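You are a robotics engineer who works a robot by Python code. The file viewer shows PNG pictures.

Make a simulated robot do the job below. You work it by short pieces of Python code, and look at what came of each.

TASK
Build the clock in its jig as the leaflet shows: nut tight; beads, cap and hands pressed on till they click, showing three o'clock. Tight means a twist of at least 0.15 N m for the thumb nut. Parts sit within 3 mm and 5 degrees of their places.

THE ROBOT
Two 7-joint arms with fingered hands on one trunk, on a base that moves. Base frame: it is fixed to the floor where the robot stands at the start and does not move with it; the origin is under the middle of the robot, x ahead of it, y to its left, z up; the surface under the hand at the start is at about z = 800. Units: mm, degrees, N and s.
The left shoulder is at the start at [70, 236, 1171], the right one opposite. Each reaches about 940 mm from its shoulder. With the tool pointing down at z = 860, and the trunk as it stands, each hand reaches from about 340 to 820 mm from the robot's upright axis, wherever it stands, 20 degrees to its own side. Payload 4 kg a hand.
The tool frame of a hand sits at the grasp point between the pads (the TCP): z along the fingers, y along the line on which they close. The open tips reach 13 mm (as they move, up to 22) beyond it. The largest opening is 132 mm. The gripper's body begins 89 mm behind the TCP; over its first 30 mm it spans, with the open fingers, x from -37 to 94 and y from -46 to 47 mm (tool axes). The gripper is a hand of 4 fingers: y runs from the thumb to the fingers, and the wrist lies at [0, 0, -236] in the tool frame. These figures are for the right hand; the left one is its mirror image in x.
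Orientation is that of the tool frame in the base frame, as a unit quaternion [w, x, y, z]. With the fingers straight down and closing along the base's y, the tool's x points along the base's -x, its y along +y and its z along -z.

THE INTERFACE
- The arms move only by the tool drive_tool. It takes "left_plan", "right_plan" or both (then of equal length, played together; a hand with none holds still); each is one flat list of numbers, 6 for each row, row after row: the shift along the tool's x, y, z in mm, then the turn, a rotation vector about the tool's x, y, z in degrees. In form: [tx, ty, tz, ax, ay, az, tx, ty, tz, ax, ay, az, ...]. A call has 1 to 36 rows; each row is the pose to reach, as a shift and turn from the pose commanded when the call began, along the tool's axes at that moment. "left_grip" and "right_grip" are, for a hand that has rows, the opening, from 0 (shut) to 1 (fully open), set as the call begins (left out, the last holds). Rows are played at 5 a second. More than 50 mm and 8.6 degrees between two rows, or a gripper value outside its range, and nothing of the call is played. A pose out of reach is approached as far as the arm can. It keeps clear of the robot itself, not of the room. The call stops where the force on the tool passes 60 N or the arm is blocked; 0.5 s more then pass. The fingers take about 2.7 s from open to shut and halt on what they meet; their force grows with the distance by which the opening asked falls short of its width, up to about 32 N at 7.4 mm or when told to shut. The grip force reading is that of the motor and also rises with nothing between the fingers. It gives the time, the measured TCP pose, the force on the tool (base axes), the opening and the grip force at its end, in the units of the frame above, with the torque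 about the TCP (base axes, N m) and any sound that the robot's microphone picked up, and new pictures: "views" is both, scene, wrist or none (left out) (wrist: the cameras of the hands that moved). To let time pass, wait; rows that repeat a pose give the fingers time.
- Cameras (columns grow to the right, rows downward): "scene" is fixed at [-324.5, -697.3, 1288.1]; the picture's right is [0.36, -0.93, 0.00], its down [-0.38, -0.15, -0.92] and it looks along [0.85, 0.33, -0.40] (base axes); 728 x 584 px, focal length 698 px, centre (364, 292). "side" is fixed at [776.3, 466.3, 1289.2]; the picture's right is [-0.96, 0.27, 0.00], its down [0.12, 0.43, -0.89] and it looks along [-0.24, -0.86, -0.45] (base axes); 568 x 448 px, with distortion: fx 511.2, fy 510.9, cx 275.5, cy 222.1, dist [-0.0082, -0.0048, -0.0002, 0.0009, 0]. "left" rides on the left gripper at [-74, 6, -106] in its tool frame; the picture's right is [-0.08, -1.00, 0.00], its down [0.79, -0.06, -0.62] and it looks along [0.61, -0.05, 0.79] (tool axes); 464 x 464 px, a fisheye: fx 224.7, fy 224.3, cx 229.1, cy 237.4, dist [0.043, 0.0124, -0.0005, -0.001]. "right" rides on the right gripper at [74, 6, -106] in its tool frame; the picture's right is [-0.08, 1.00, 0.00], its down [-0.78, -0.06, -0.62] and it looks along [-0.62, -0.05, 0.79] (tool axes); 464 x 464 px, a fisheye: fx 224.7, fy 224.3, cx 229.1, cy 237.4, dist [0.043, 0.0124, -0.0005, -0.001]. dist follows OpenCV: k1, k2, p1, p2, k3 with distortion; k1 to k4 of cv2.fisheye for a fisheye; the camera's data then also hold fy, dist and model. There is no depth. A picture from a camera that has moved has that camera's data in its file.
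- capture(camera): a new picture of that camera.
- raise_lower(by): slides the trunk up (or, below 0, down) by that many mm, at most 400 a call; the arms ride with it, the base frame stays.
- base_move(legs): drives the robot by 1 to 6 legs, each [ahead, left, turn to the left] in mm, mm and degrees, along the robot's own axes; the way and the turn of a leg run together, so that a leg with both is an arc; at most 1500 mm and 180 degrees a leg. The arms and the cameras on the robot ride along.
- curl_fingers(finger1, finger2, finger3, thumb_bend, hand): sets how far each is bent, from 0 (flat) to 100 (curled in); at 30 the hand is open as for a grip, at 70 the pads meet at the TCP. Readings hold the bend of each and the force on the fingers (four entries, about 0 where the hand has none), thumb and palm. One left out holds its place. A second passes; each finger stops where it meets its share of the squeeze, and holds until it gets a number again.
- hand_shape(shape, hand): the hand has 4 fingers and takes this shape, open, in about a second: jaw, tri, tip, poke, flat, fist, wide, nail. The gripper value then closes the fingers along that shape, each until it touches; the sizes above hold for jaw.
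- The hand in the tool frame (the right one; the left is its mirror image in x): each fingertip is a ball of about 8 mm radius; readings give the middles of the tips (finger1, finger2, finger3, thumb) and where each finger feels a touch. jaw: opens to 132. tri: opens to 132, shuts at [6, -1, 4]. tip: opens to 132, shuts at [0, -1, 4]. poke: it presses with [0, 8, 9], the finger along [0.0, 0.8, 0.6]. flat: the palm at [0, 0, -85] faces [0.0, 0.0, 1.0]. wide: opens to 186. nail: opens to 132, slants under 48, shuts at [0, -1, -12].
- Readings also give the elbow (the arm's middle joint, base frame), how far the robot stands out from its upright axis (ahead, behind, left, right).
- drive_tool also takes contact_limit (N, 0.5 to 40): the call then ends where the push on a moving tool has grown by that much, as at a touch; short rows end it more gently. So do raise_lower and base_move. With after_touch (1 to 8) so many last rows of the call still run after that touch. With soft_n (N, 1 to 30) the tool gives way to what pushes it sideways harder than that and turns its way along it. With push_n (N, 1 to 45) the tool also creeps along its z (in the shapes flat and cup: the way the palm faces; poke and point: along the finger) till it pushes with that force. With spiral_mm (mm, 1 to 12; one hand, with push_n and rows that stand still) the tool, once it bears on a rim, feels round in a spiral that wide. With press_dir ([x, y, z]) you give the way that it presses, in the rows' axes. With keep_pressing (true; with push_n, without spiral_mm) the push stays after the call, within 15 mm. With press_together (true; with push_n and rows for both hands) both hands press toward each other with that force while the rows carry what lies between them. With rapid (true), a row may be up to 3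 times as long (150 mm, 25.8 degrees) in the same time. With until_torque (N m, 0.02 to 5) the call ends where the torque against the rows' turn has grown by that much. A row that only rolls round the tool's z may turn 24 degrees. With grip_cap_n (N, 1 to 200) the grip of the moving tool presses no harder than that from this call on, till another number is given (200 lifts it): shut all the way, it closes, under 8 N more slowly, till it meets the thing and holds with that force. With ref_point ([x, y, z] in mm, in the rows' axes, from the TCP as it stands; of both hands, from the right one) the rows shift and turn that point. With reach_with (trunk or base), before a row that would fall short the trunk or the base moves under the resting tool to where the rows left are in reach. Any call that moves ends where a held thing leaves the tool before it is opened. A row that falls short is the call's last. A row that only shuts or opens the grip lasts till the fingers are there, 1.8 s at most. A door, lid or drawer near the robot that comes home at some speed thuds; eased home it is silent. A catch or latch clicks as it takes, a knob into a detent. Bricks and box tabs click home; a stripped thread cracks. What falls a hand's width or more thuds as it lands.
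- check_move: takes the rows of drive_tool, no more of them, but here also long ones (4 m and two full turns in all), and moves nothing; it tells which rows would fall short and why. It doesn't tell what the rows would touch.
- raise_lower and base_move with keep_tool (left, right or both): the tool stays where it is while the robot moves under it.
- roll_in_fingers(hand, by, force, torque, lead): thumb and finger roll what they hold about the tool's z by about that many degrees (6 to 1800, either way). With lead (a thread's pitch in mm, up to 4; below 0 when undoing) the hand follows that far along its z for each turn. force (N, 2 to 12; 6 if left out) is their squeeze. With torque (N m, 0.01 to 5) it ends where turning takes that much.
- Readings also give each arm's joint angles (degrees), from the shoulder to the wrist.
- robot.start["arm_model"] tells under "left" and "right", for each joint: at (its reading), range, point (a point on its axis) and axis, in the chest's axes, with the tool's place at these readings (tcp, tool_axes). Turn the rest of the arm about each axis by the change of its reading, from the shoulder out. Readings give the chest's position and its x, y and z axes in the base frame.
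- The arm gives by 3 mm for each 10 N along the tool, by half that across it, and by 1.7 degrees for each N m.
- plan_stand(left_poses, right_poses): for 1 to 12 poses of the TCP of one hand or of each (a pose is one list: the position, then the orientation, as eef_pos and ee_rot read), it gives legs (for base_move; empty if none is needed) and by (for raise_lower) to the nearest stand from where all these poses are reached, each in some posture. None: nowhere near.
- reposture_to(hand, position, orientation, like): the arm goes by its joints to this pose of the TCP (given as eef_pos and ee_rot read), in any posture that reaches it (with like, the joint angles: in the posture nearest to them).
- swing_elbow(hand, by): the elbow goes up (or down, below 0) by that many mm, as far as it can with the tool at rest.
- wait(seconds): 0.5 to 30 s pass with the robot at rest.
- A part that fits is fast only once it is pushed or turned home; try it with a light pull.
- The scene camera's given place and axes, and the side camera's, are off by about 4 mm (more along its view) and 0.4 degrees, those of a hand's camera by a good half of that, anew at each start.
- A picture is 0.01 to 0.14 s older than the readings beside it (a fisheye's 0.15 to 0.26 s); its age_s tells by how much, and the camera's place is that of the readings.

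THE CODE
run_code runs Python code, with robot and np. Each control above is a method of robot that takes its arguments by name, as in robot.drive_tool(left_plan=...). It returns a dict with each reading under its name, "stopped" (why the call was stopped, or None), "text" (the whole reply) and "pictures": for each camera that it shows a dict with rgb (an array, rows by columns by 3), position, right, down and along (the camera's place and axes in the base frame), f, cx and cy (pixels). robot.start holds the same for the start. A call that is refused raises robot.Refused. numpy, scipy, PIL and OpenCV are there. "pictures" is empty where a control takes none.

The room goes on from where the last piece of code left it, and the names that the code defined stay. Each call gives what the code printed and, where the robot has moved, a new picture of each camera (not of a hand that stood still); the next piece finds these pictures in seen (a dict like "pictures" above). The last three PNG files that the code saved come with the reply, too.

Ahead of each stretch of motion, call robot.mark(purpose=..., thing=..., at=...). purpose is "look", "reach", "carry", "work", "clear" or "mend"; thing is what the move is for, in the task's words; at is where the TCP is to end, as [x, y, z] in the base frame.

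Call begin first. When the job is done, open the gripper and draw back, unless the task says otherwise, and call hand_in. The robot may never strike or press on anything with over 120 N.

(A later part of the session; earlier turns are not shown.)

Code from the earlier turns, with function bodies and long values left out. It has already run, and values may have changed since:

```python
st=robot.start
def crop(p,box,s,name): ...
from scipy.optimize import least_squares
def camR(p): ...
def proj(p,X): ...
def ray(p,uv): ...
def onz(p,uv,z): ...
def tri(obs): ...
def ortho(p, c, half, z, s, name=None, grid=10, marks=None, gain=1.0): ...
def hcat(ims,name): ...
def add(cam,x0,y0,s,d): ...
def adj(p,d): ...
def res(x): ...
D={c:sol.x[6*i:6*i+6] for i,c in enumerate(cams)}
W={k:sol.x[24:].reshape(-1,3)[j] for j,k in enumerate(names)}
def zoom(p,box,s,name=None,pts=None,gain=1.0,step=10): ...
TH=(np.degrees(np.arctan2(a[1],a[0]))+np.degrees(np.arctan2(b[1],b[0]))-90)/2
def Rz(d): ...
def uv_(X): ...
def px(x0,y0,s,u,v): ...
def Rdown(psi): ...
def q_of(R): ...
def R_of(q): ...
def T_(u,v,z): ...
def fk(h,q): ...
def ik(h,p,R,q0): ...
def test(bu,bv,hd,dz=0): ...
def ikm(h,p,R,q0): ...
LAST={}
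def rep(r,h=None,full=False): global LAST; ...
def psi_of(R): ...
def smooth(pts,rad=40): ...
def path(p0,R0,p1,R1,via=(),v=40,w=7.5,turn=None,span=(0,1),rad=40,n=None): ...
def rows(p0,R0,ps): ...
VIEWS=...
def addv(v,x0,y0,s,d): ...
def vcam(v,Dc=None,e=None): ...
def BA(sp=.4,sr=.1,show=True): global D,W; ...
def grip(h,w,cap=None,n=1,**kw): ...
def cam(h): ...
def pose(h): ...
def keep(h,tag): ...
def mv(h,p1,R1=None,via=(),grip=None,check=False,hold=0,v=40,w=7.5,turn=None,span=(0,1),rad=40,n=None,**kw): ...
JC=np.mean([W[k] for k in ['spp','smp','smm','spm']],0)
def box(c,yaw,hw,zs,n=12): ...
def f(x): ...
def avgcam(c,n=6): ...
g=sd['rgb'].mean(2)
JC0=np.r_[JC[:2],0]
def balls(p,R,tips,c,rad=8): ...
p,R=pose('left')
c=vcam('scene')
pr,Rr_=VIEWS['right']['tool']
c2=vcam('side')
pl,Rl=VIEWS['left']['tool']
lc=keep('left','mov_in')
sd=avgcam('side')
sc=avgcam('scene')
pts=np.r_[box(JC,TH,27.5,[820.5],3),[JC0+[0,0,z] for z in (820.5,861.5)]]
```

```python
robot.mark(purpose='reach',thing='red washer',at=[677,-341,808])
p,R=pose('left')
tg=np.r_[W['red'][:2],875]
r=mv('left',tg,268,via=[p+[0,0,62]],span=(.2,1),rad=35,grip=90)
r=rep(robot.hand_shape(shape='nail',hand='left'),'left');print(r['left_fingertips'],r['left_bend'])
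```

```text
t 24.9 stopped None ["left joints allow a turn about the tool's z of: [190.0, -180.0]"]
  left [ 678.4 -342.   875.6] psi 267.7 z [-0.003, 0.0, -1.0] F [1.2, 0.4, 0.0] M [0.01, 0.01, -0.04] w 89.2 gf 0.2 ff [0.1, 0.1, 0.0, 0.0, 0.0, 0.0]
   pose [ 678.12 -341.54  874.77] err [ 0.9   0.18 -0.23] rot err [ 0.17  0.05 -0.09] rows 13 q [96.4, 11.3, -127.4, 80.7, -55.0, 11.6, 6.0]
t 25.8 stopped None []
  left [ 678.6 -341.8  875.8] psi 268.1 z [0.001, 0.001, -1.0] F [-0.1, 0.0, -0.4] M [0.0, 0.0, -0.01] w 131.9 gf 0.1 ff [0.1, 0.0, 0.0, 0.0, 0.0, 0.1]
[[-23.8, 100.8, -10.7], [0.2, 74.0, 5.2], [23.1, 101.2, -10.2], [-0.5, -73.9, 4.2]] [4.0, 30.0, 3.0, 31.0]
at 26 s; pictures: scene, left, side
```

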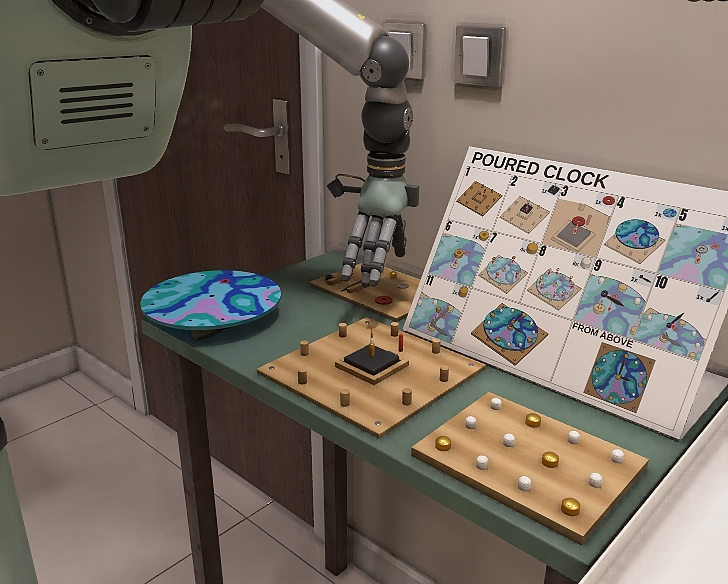

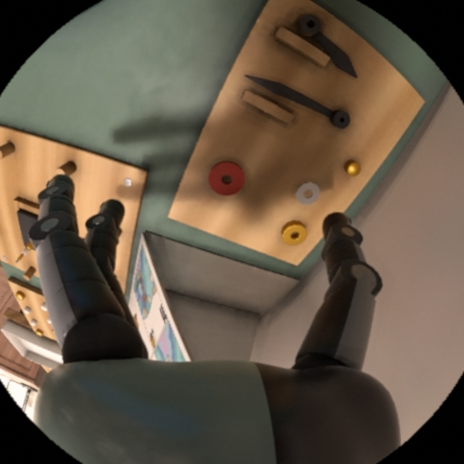

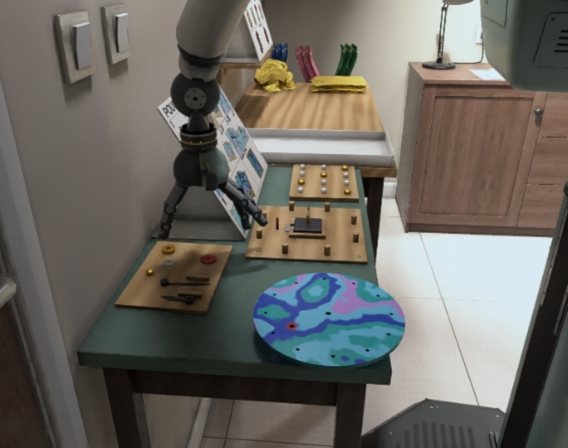

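```python
lc=keep('left','red_pre');sd=avgcam('side');sc=avgcam('scene')
zoom(lc,(160,130,380,275),6,'a.png',pts=np.array(list(W.values())),gain=1.4)
zoom(lc,(230,0,440,140),6,'b.png',pts=np.array(list(W.values())),gain=1.6)
pts=np.r_[[JC0+[0,0,z] for z in (820.5,840.5,849.5,858.5,862.5)]]
hcat([zoom(sd,(290,195,325,235),20,gain=1.5,pts=pts),zoom(sc,(355,322,390,365),20,gain=1.3,pts=pts)],'c.png')
```

```text
at 26 s; pictures: a.png, b.png, c.png
```

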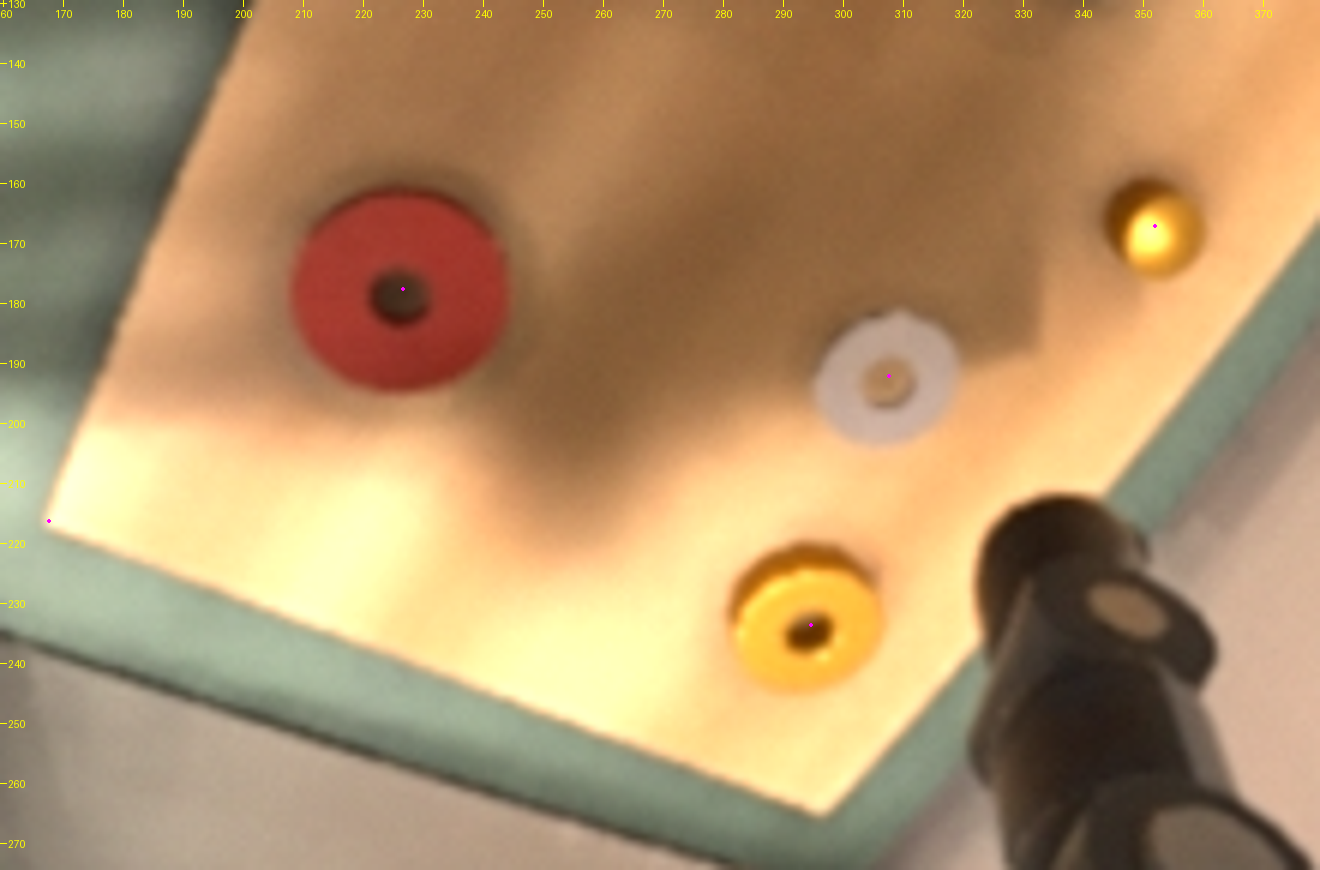

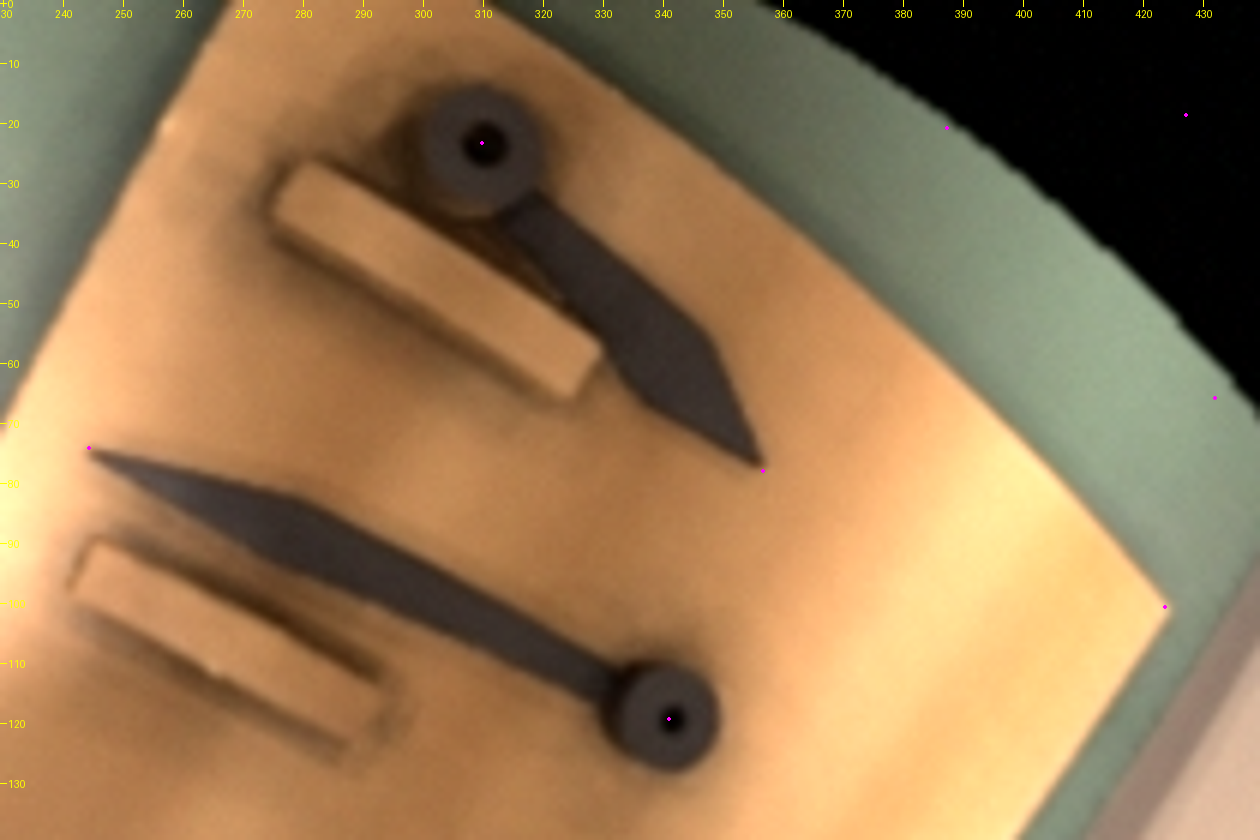

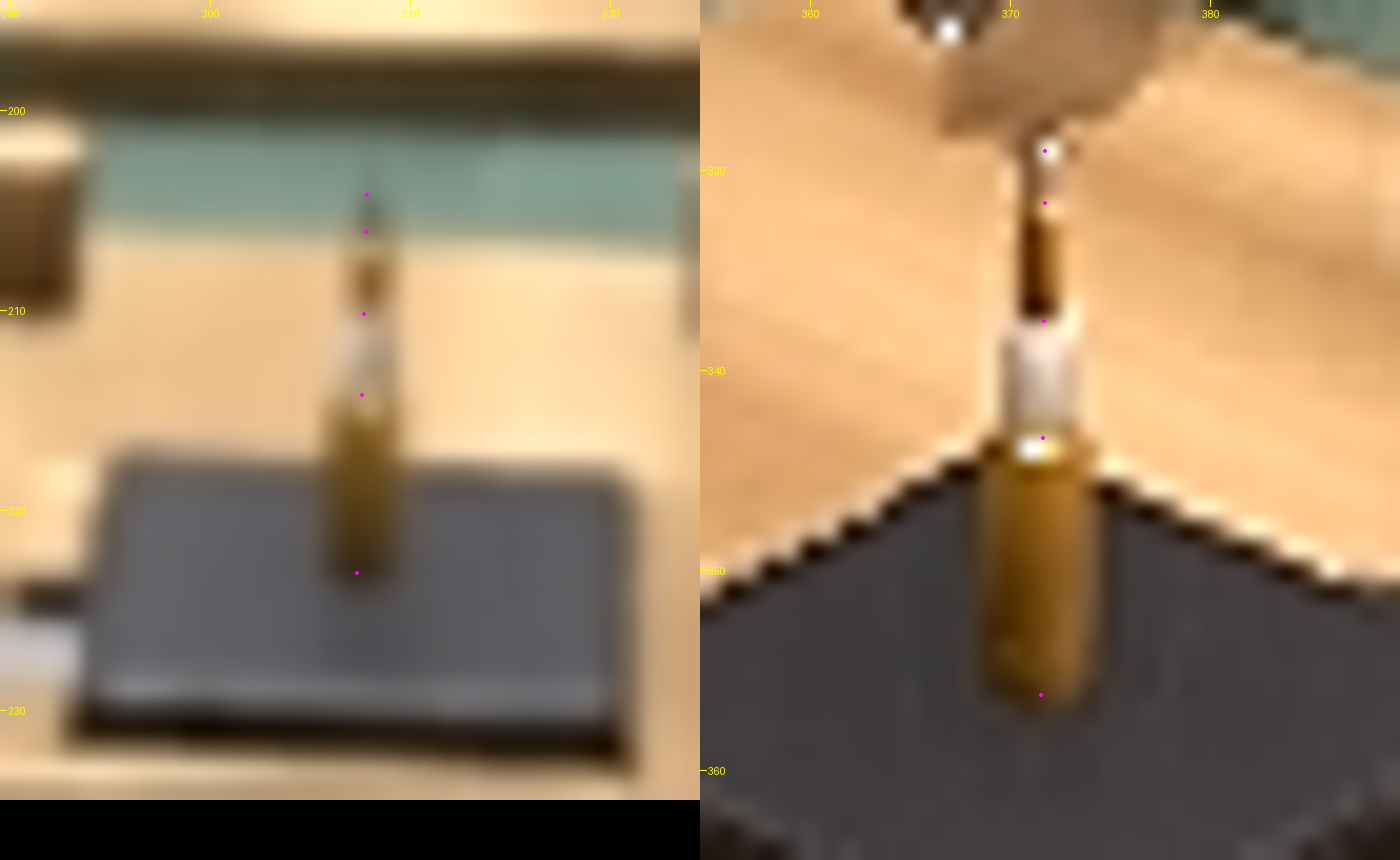

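```python
addv('left_red_pre',160,130,6,dict(red=(400,294),steel=(888,379),nut=(807,632),cap=(1156,228),tmm=(43,526)))
addv('left_red_pre',230,0,6,dict(hhub=(484,144),mhub=(673,720),htip=(764,468),mtip=(87,452),tpp=(1171,612)))
BA()
for k in ['red','steel','nut','cap','hhub','mhub','htip','mtip','tmm','tpp']:print(k,W[k])
tg=np.r_[W['red'][:2],824]-Rdown(268)@np.array([0,-1,0])
r=mv('left',tg,268,grip=40,n=10)
print(r['left_fingertips'],r['left_bend'])
lc=keep('left','red_low');sd=avgcam('side');sc=avgcam('scene');p,R=pose('left')
zoom(lc,(130,140,330,290),6,'a.png',pts=np.r_[[W['red']],balls(p,R,LAST['left_fingertips'],lc)],gain=1.6)
hcat([zoom(sd,(160,190,280,280),7,gain=1.7,pts=balls(p,R,LAST['left_fingertips'],sd)),zoom(sc,(330,230,430,330),7,gain=1.5)],'c.png')
```

```text
{'scene': array([ 2.36,  0.91, -3.69, -0.08,  0.21,  0.29]), 'side': array([-0.15,  1.06, -0.1 ,  0.07, -0.06, -0.3 ]), 'left': array([ 1.51,  1.56,  1.02,  0.03, -0.02,  0.07]), 'right': array([ 1.73, -0.31, -0.64,  0.09, -0.07, -0.  ])}
scene 65 rms 0.29 mmp 1.40 None
side 63 rms 0.27 mpm 0.90 None
left 39 rms 0.23 tmm 0.57 [ 0.02  0.11  0.19 -0.   -0.02  0.  ]
right 51 rms 0.45 p7 1.44 [-0.03  0.1   0.    0.01 -0.03  0.01]
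left_start2 34 rms 0.36 mmm 0.81 [-0.2  -0.13  0.03  0.04 -0.01  0.01]
left_mov_pre 12 rms 0.50 mmm 1.23 [ 0.02  0.08  0.06 -0.36  0.04  0.19]
left_mov_at 6 rms 0.23 stip 0.31 [-0.25 -0.77 -0.54  0.12 -0.05 -0.05]
left_mov_jig 10 rms 0.18 pin 0.34 [ 0.4   0.13  0.99  0.04 -0.02 -0.09]
left_red_pre 10 rms 0.20 htip 0.32 [ 0.12  0.14 -0.41 -0.    0.01  0.03]
red [ 677.04 -341.79  808.36]
steel [ 749.11 -351.04  806.81]
nut [ 744.   -392.91  813.49]
cap [ 783.   -321.39  810.5 ]
hhub [ 726.72 -219.48  813.46]
mhub [ 760.7  -283.27  813.75]
htip [ 770.56 -249.07  806.64]
mtip [ 686.1  -260.62  806.45]
tmm [ 622.64 -383.43  805.64]
tpp [ 843.42 -249.15  805.41]
t 28.3 stopped None ["left joints allow a turn about the tool's z of: [180.0, -190.0]"]
  left [ 675.5 -342.9  825.8] psi 267.9 z [0.001, 0.001, -1.0] F [0.7, 0.3, 1.0] M [-0.02, -0.04, -0.01] w 39.6 gf 0.0 ff [0.1, 0.1, 0.0, 0.1, 0.1, 0.1]
   pose [ 676.36 -343.2   825.28] err [ 0.33 -1.44  1.28] rot err [ 0.09  0.09 -0.07] rows 10 q [89.9, 9.7, -127.4, 75.0, -53.4, 8.8, 3.5]
[[-23.3, 100.6, -8.5], [0.4, 28.0, -10.6], [23.4, 99.9, -10.0], [-0.2, -30.7, -11.1]] [3.0, 62.0, 3.0, 43.0]
at 28 s; pictures: scene, left, side, a.png, c.png
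```

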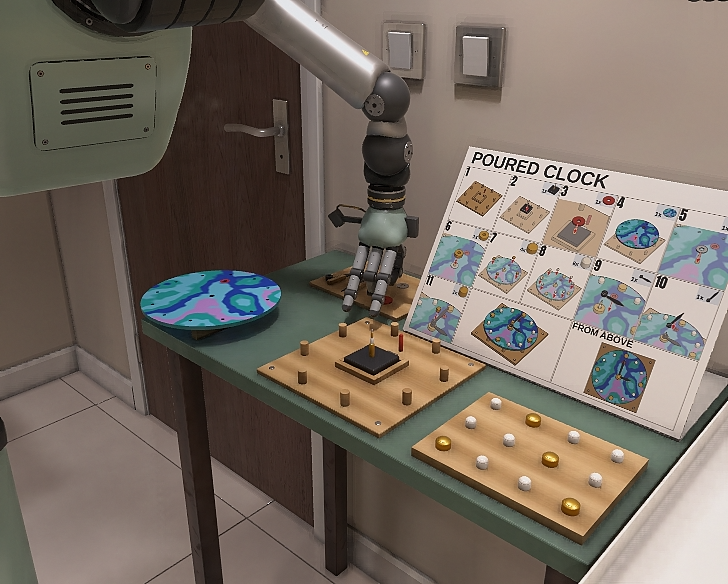

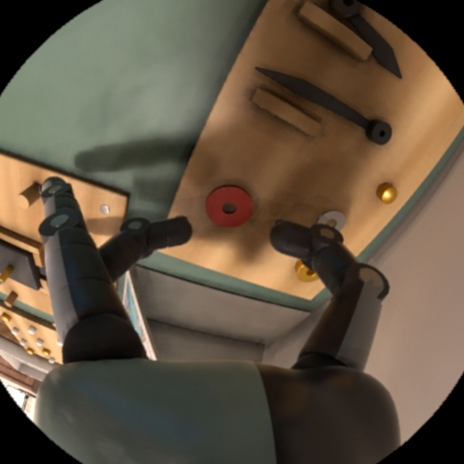

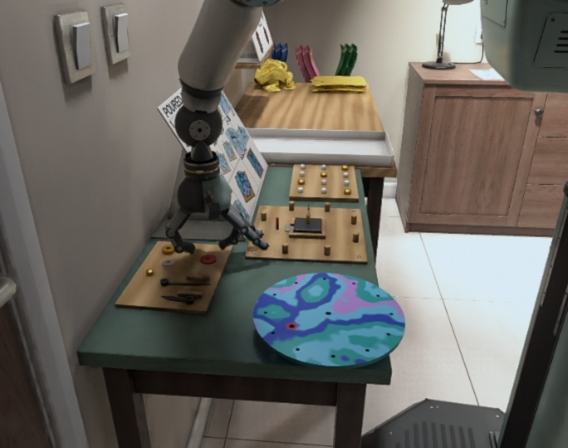

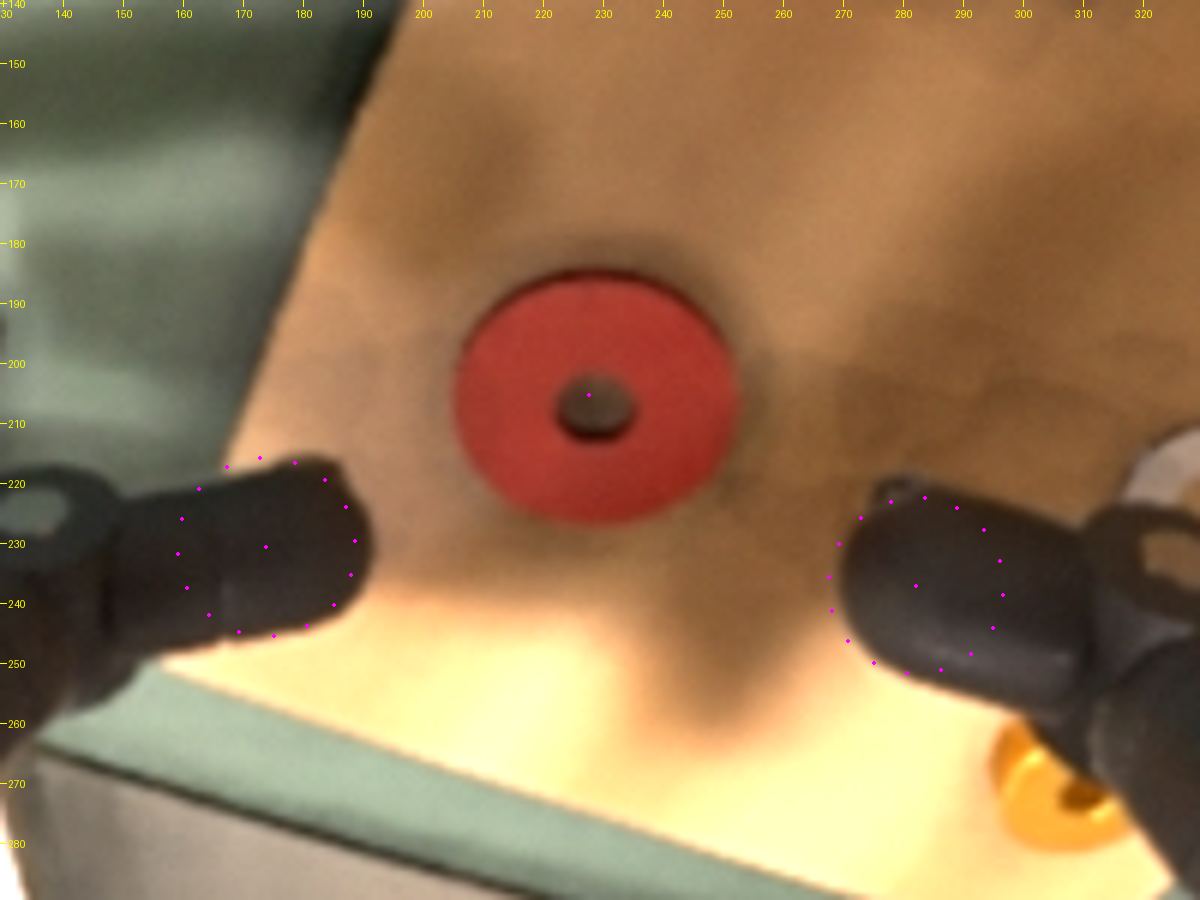

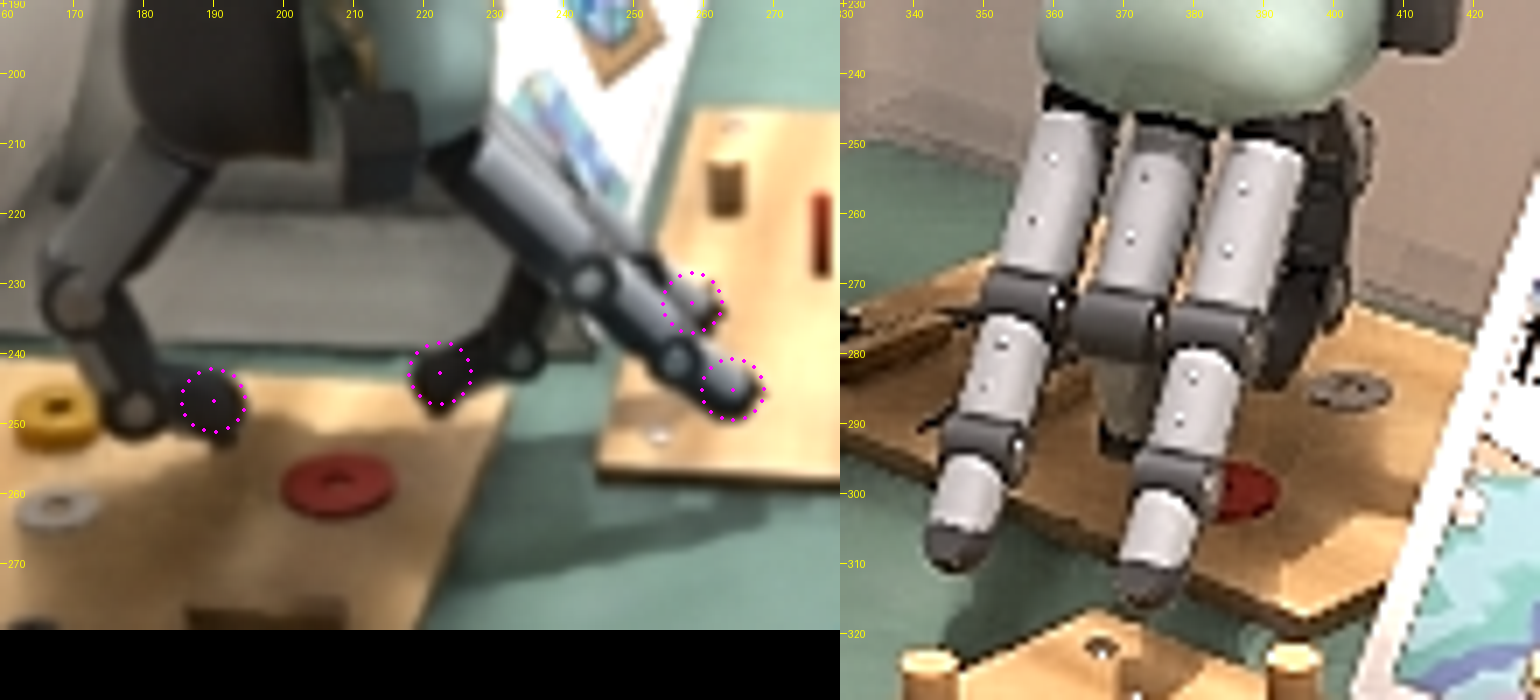

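```python
def fitcirc(c,X,r0,z,col,dr=3,n=72,thr=None,sel=None):
    # edge of a flat round thing on plane z; col(rgb)->score, high inside
    from scipy.ndimage import map_coordinates
    S=col(c['rgb'].astype(float));X=np.array(X[:2],float)
    for it in range(3):
        P=[]
        for a in np.linspace(0,2*np.pi,n,endpoint=False):
            d=np.array([np.cos(a),np.sin(a)])
            if sel is not None and not sel(d):continue
            rr=np.linspace(r0-dr,r0+dr,61);q=proj(c,np.c_[X+rr[:,None]*d,np.full(61,z)])
            s=map_coordinates(S,[q[:,1],q[:,0]],order=3,mode='nearest');g=-np.gradient(s);g=np.convolve(g,np.ones(5)/5,'same');i=g[3:-3].argmax()+3
            P.append(X+rr[i]*d)
        P=np.array(P);s=least_squares(lambda x:np.linalg.norm(P-x[:2],axis=1)-x[2],np.r_[X,r0],loss='cauchy',f_scale=.15);X=s.x[:2];r0=s.x[2]
    return np.r_[X,z],r0,np.median(np.abs(s.fun))
redf=lambda a:(a[...,0]-a[...,1])/(a[...,0]+10)
Xw,rw,e=fitcirc(lc,W['red'],15,808.4,redf);print(Xw,rw,e,fitcirc(lc,Xw,4.3,808.4,lambda a:-redf(a),dr=1.5))
p,R=pose('left');print(R.T@(Xw-p))
tg=np.r_[Xw[:2],809.5]-R@np.array([0,-1.2,0])
r=mv('left',tg,R,v=8)
r=rep(robot.drive_tool(left_plan=[0.]*6*5,push_n=3),'left');print(pose('left')[0],r['left_fingertips'])
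lc=keep('left','red_down');zoom(lc,(130,150,330,300),6,'a.png',gain=1.8)
```

```text
[ 677.92 -342.94  808.4 ] 15.488425360587588 0.10871572403153529 (array([ 677.82, -343.16,  808.4 ]), np.float64(3.3771353206307233), np.float64(0.1367416653151481))
[-0.28 -1.57 16.88]
t 29.5 stopped None ["left joints allow a turn about the tool's z of: [180.0, -190.0]"]
  left [ 677.7 -340.9  807.6] psi 268.1 z [0.001, 0.001, -1.0] F [0.2, -1.0, -0.9] M [-0.03, 0.0, 0.0] w 39.2 gf 0.0 ff [0.0, 0.0, 0.0, 0.1, 0.0, 0.1]
   pose [ 677.64 -343.58  807.77] err [ 0.93 -0.68 -1.73] rot err [0.01 0.01 0.08] rows 4 q [87.8, 9.0, -128.1, 72.6, -52.4, 8.6, 2.5]
t 30.9 stopped None ["left joints allow a turn about the tool's z of: [180.0, -190.0]"]
  left [ 675.7 -342.1  805.3] psi 267.9 z [0.001, 0.001, -1.0] F [0.0, 0.4, 4.0] M [0.0, 0.04, -0.03] w 39.2 gf 0.0 ff [0.0, 2.5, 0.1, 0.0, 1.1, 0.1]
[ 676.05 -343.46  804.73] [[-23.4, 99.2, -8.3], [0.6, 26.7, -11.0], [23.2, 102.3, -10.8], [-0.1, -30.1, -12.5]]
at 31 s; pictures: scene, left, side, a.png
```

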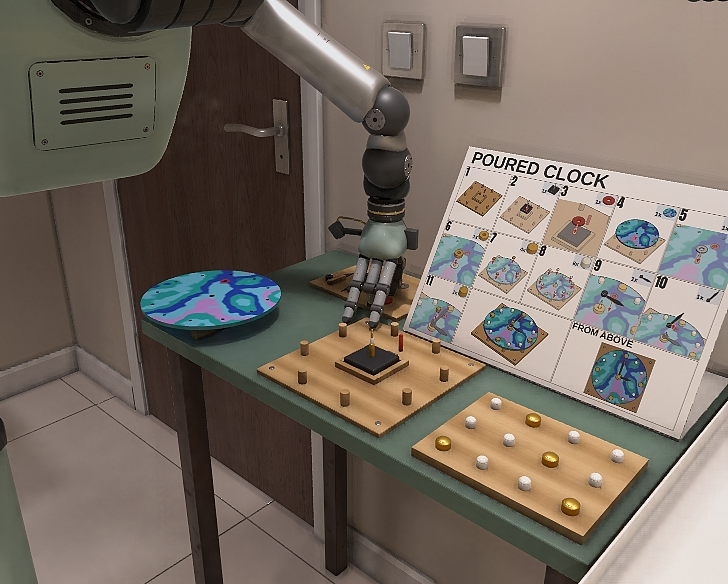

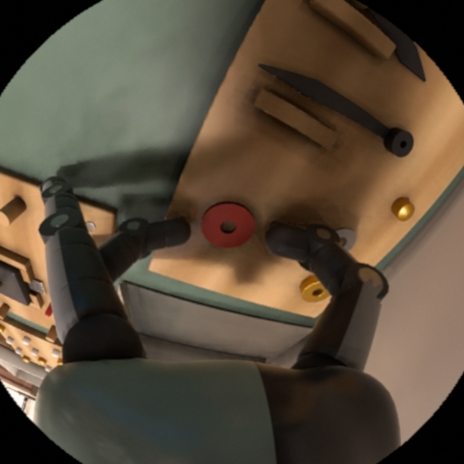

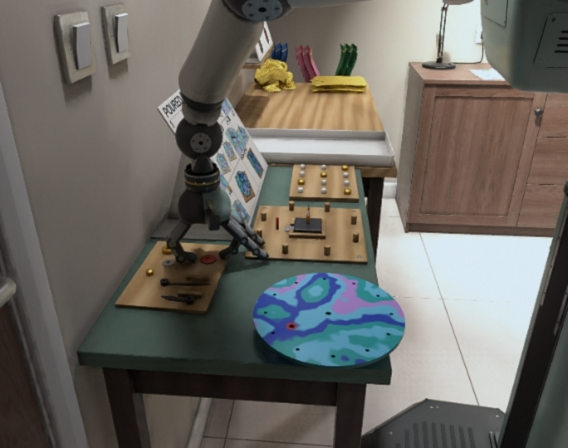

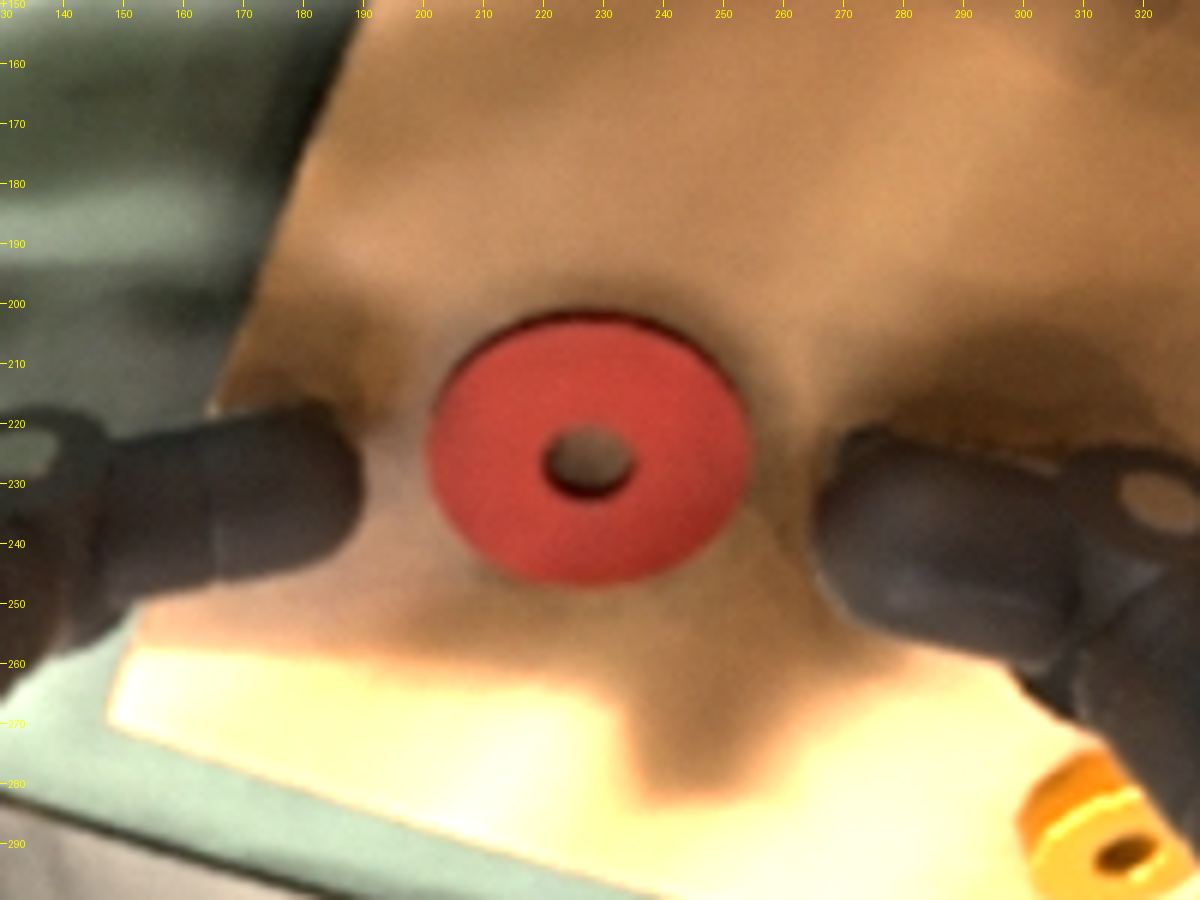

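```python
r=grip('left',0,cap=5,n=6,push_n=3)
print(pose('left')[0])
lc=keep('left','red_grip');zoom(lc,(150,170,310,290),6,'a.png',gain=1.8)
```

```text
t 32.6 stopped None ["left joints allow a turn about the tool's z of: [180.0, -190.0]"]
  left [ 675.3 -341.9  805.4] psi 267.9 z [-0.003, 0.0, -1.0] F [0.2, 0.2, 4.4] M [-0.06, 0.22, -0.02] w 23.3 gf 5.0 ff [0.0, 3.7, 2.4, 0.1, 4.9, 0.1]
   tips [[-23.1, 94.6, -5.1], [0.0, 18.3, -11.3], [22.7, 98.9, -9.0], [-0.5, -22.8, -13.2]]
[ 676.23 -343.1   804.78]
at 33 s; pictures: scene, left, side, a.png
```

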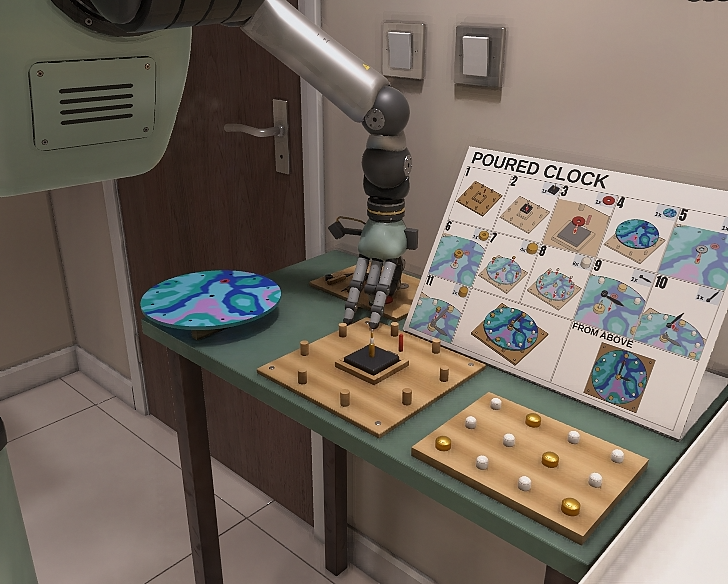

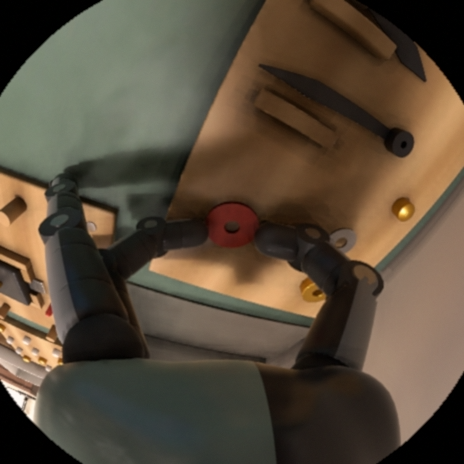

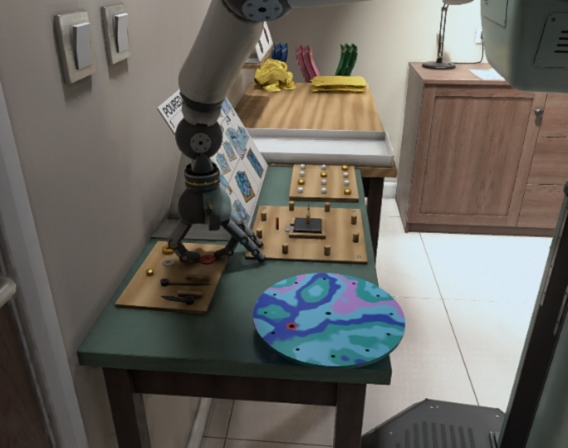

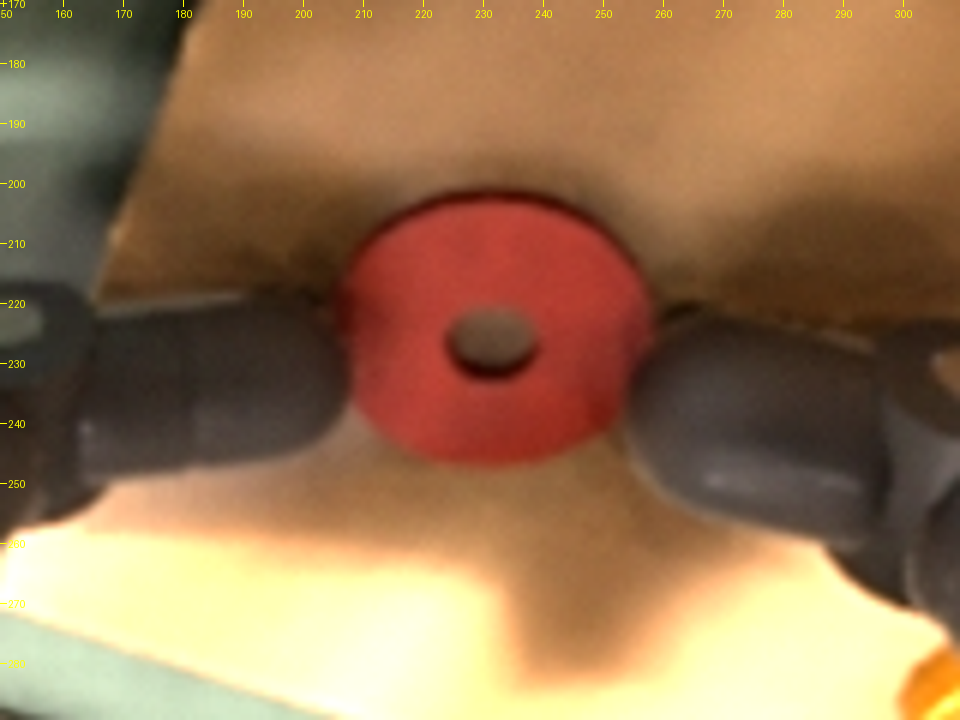

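```python
p,R=pose('left')
Xw,rw,e=fitcirc(lc,p+R@np.array([0,-2.3,0]),15,808.4,redf,sel=lambda d:abs(d@R[:2,0])>.5);wt=R.T@(Xw-p);print(wt,rw)
JC=np.mean([W[k] for k in ['spp','smp','smm','spm']],0);JC0=np.r_[JC[:2],0];print(JC)
robot.mark(purpose='carry',thing='red washer',at=[463,-402,821])
R1=Rdown(271.3);tg=JC0+[0,0,869]-R1@np.r_[wt[:2],0]
ps=[(p+[0,0,z],R) for z in (4,12,20,29)]+path(p+[0,0,29],R,tg,R1,via=[p+[0,0,80],tg+[0,0,15]],v=35,rad=45)[1:]
r=rep(robot.drive_tool(left_plan=rows(p,R,ps)),'left');p,R=pose('left');print(p,p-tg,r['left_fingertips'])
lc=keep('left','red_jig');sd=avgcam('side');sc=avgcam('scene')
pts=np.array([JC0+[0,0,z] for z in (820.5,840.5,849.5,858.5,862.5)]+[p+R@wt])
zoom(lc,(160,150,300,270),7,'a.png',gain=1.6,pts=pts)
hcat([zoom(sd,(285,180,335,235),14,gain=1.6,pts=pts),zoom(sc,(345,300,400,365),12,gain=1.4,pts=pts)],'c.png')
```

```text
[-0.16 -2.92 -3.64] 15.633178783791184
[ 464.19 -401.92  806.03]
t 35.7 stopped None ["left joints allow a turn about the tool's z of: [190.0, -140.0]"]
  left [ 461.7 -399.8  867.6] psi 271.0 z [0.004, -0.004, -1.0] F [-0.2, 0.0, -0.7] M [0.02, 0.0, 0.01] w 22.8 gf 4.9 ff [0.0, 4.2, 0.1, 0.0, 4.1, 0.1]
[ 462.33 -400.75  866.98] [ 1.05  1.4  -2.02] [[-23.2, 89.8, -1.4], [0.0, 18.3, -11.3], [22.7, 86.2, 0.6], [-0.3, -22.9, -12.0]]
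at 36 s; pictures: scene, left, side, a.png, c.png
```

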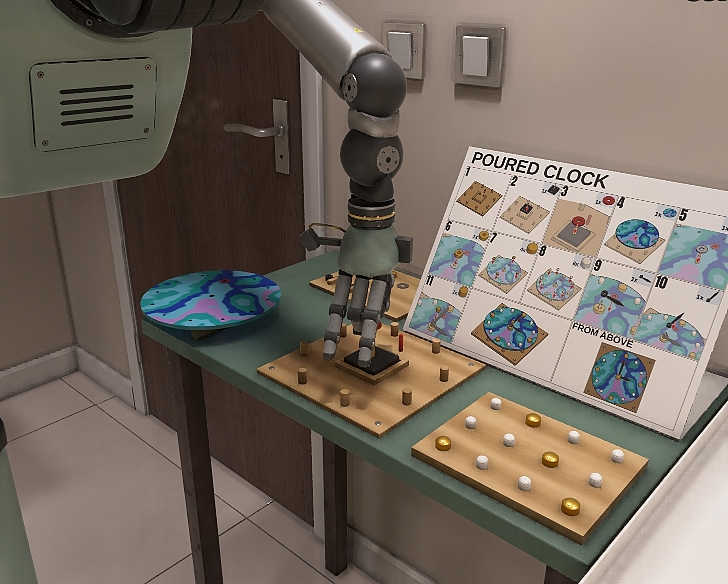

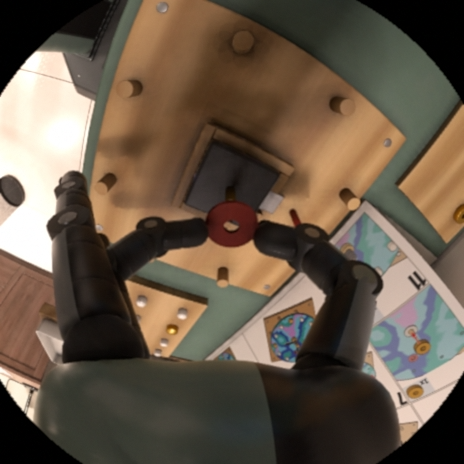

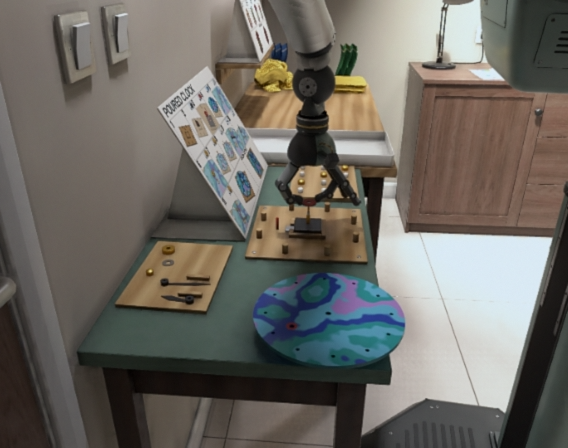

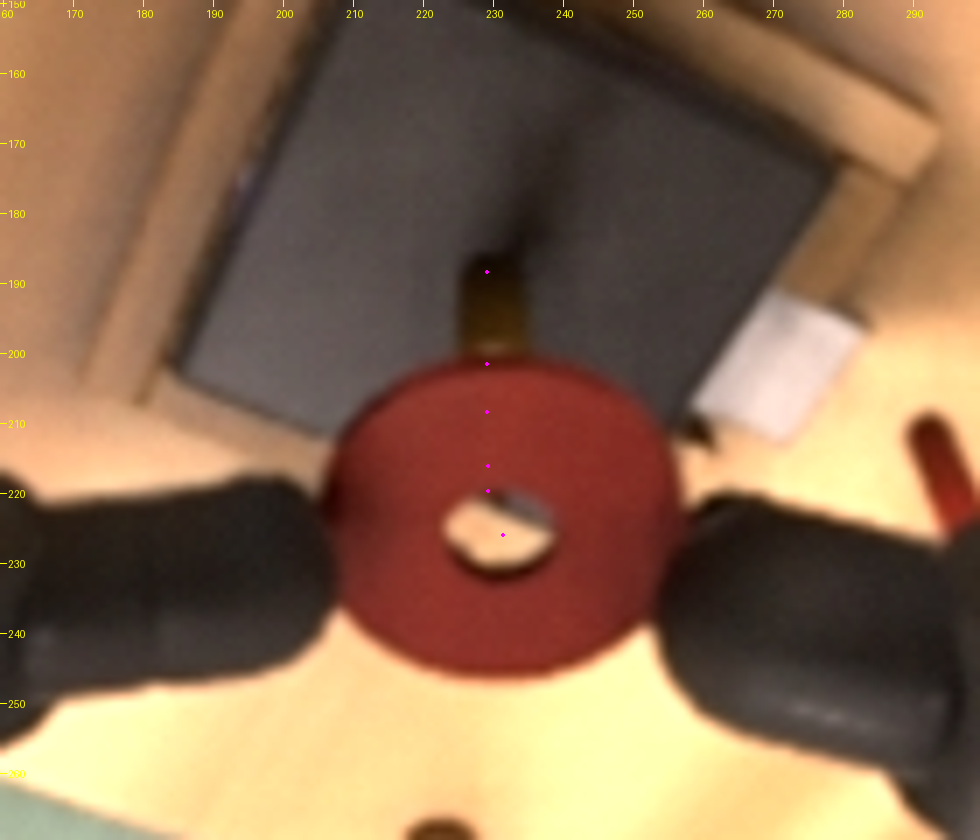

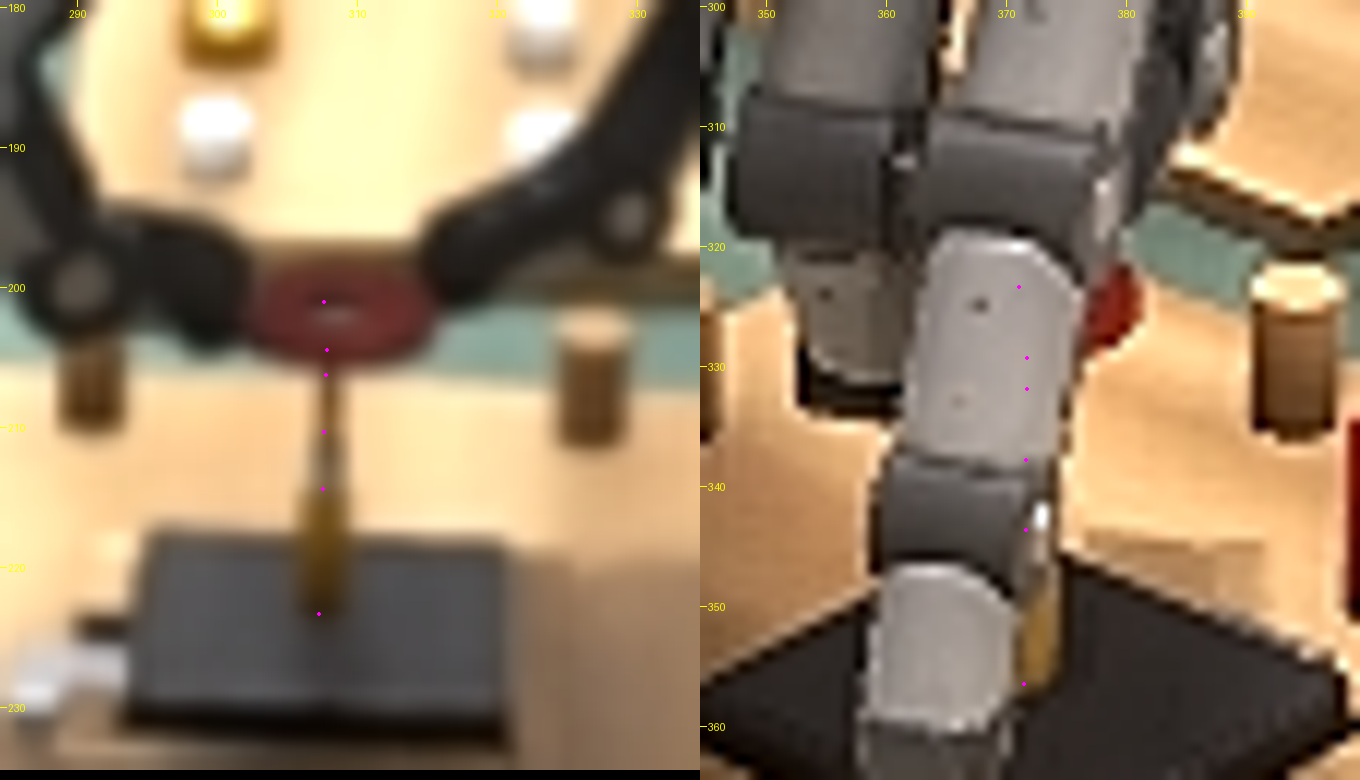

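```python
p,R=pose('left')
S=onz(lc,(230.1,190.3),820.5);Hh=onz(lc,(230.7,225.8),p[2]+3.6);d=np.r_[(S-Hh)[:2],0];print(d,uv_(d))
robot.mark(purpose='carry',thing='red washer',at=[463,-402,821])
r=mv('left',p+d+[0,0,-20],R,via=[p+d+[0,0,-3]],v=6,rad=2,contact_limit=2.5)
p,R=pose('left')
lc=keep('left','red_jig2');sd=avgcam('side')
pts=np.array([JC0+[0,0,z] for z in (820.5,840.5,849.5,858.5,862.5)]+[p+R@wt])
hcat([zoom(lc,(195,180,270,260),11,gain=2,pts=pts),zoom(sd,(285,190,335,235),14,gain=1.6,pts=pts)],'c.png')
```

```text
[ 0.27 -2.9   0.  ] [ 1.3  -2.61  0.  ]
t 37.3 stopped None ["left joints allow a turn about the tool's z of: [170.0, -140.0]"]
  left [ 460.5 -403.9  847.2] psi 271.0 z [0.004, -0.004, -1.0] F [0.4, 0.9, 0.1] M [-0.01, 0.04, -0.01] w 22.8 gf 5.1 ff [0.0, 4.1, 0.1, 0.1, 4.0, 0.0]
   pose [ 461.22 -403.84  846.86] err [-1.38 -0.19 -0.11] rot err [0.16 0.05 0.06] rows 6 q [88.4, -4.1, -118.1, 94.0, -62.0, -3.9, 35.8]
at 37 s; pictures: scene, left, side, c.png
```

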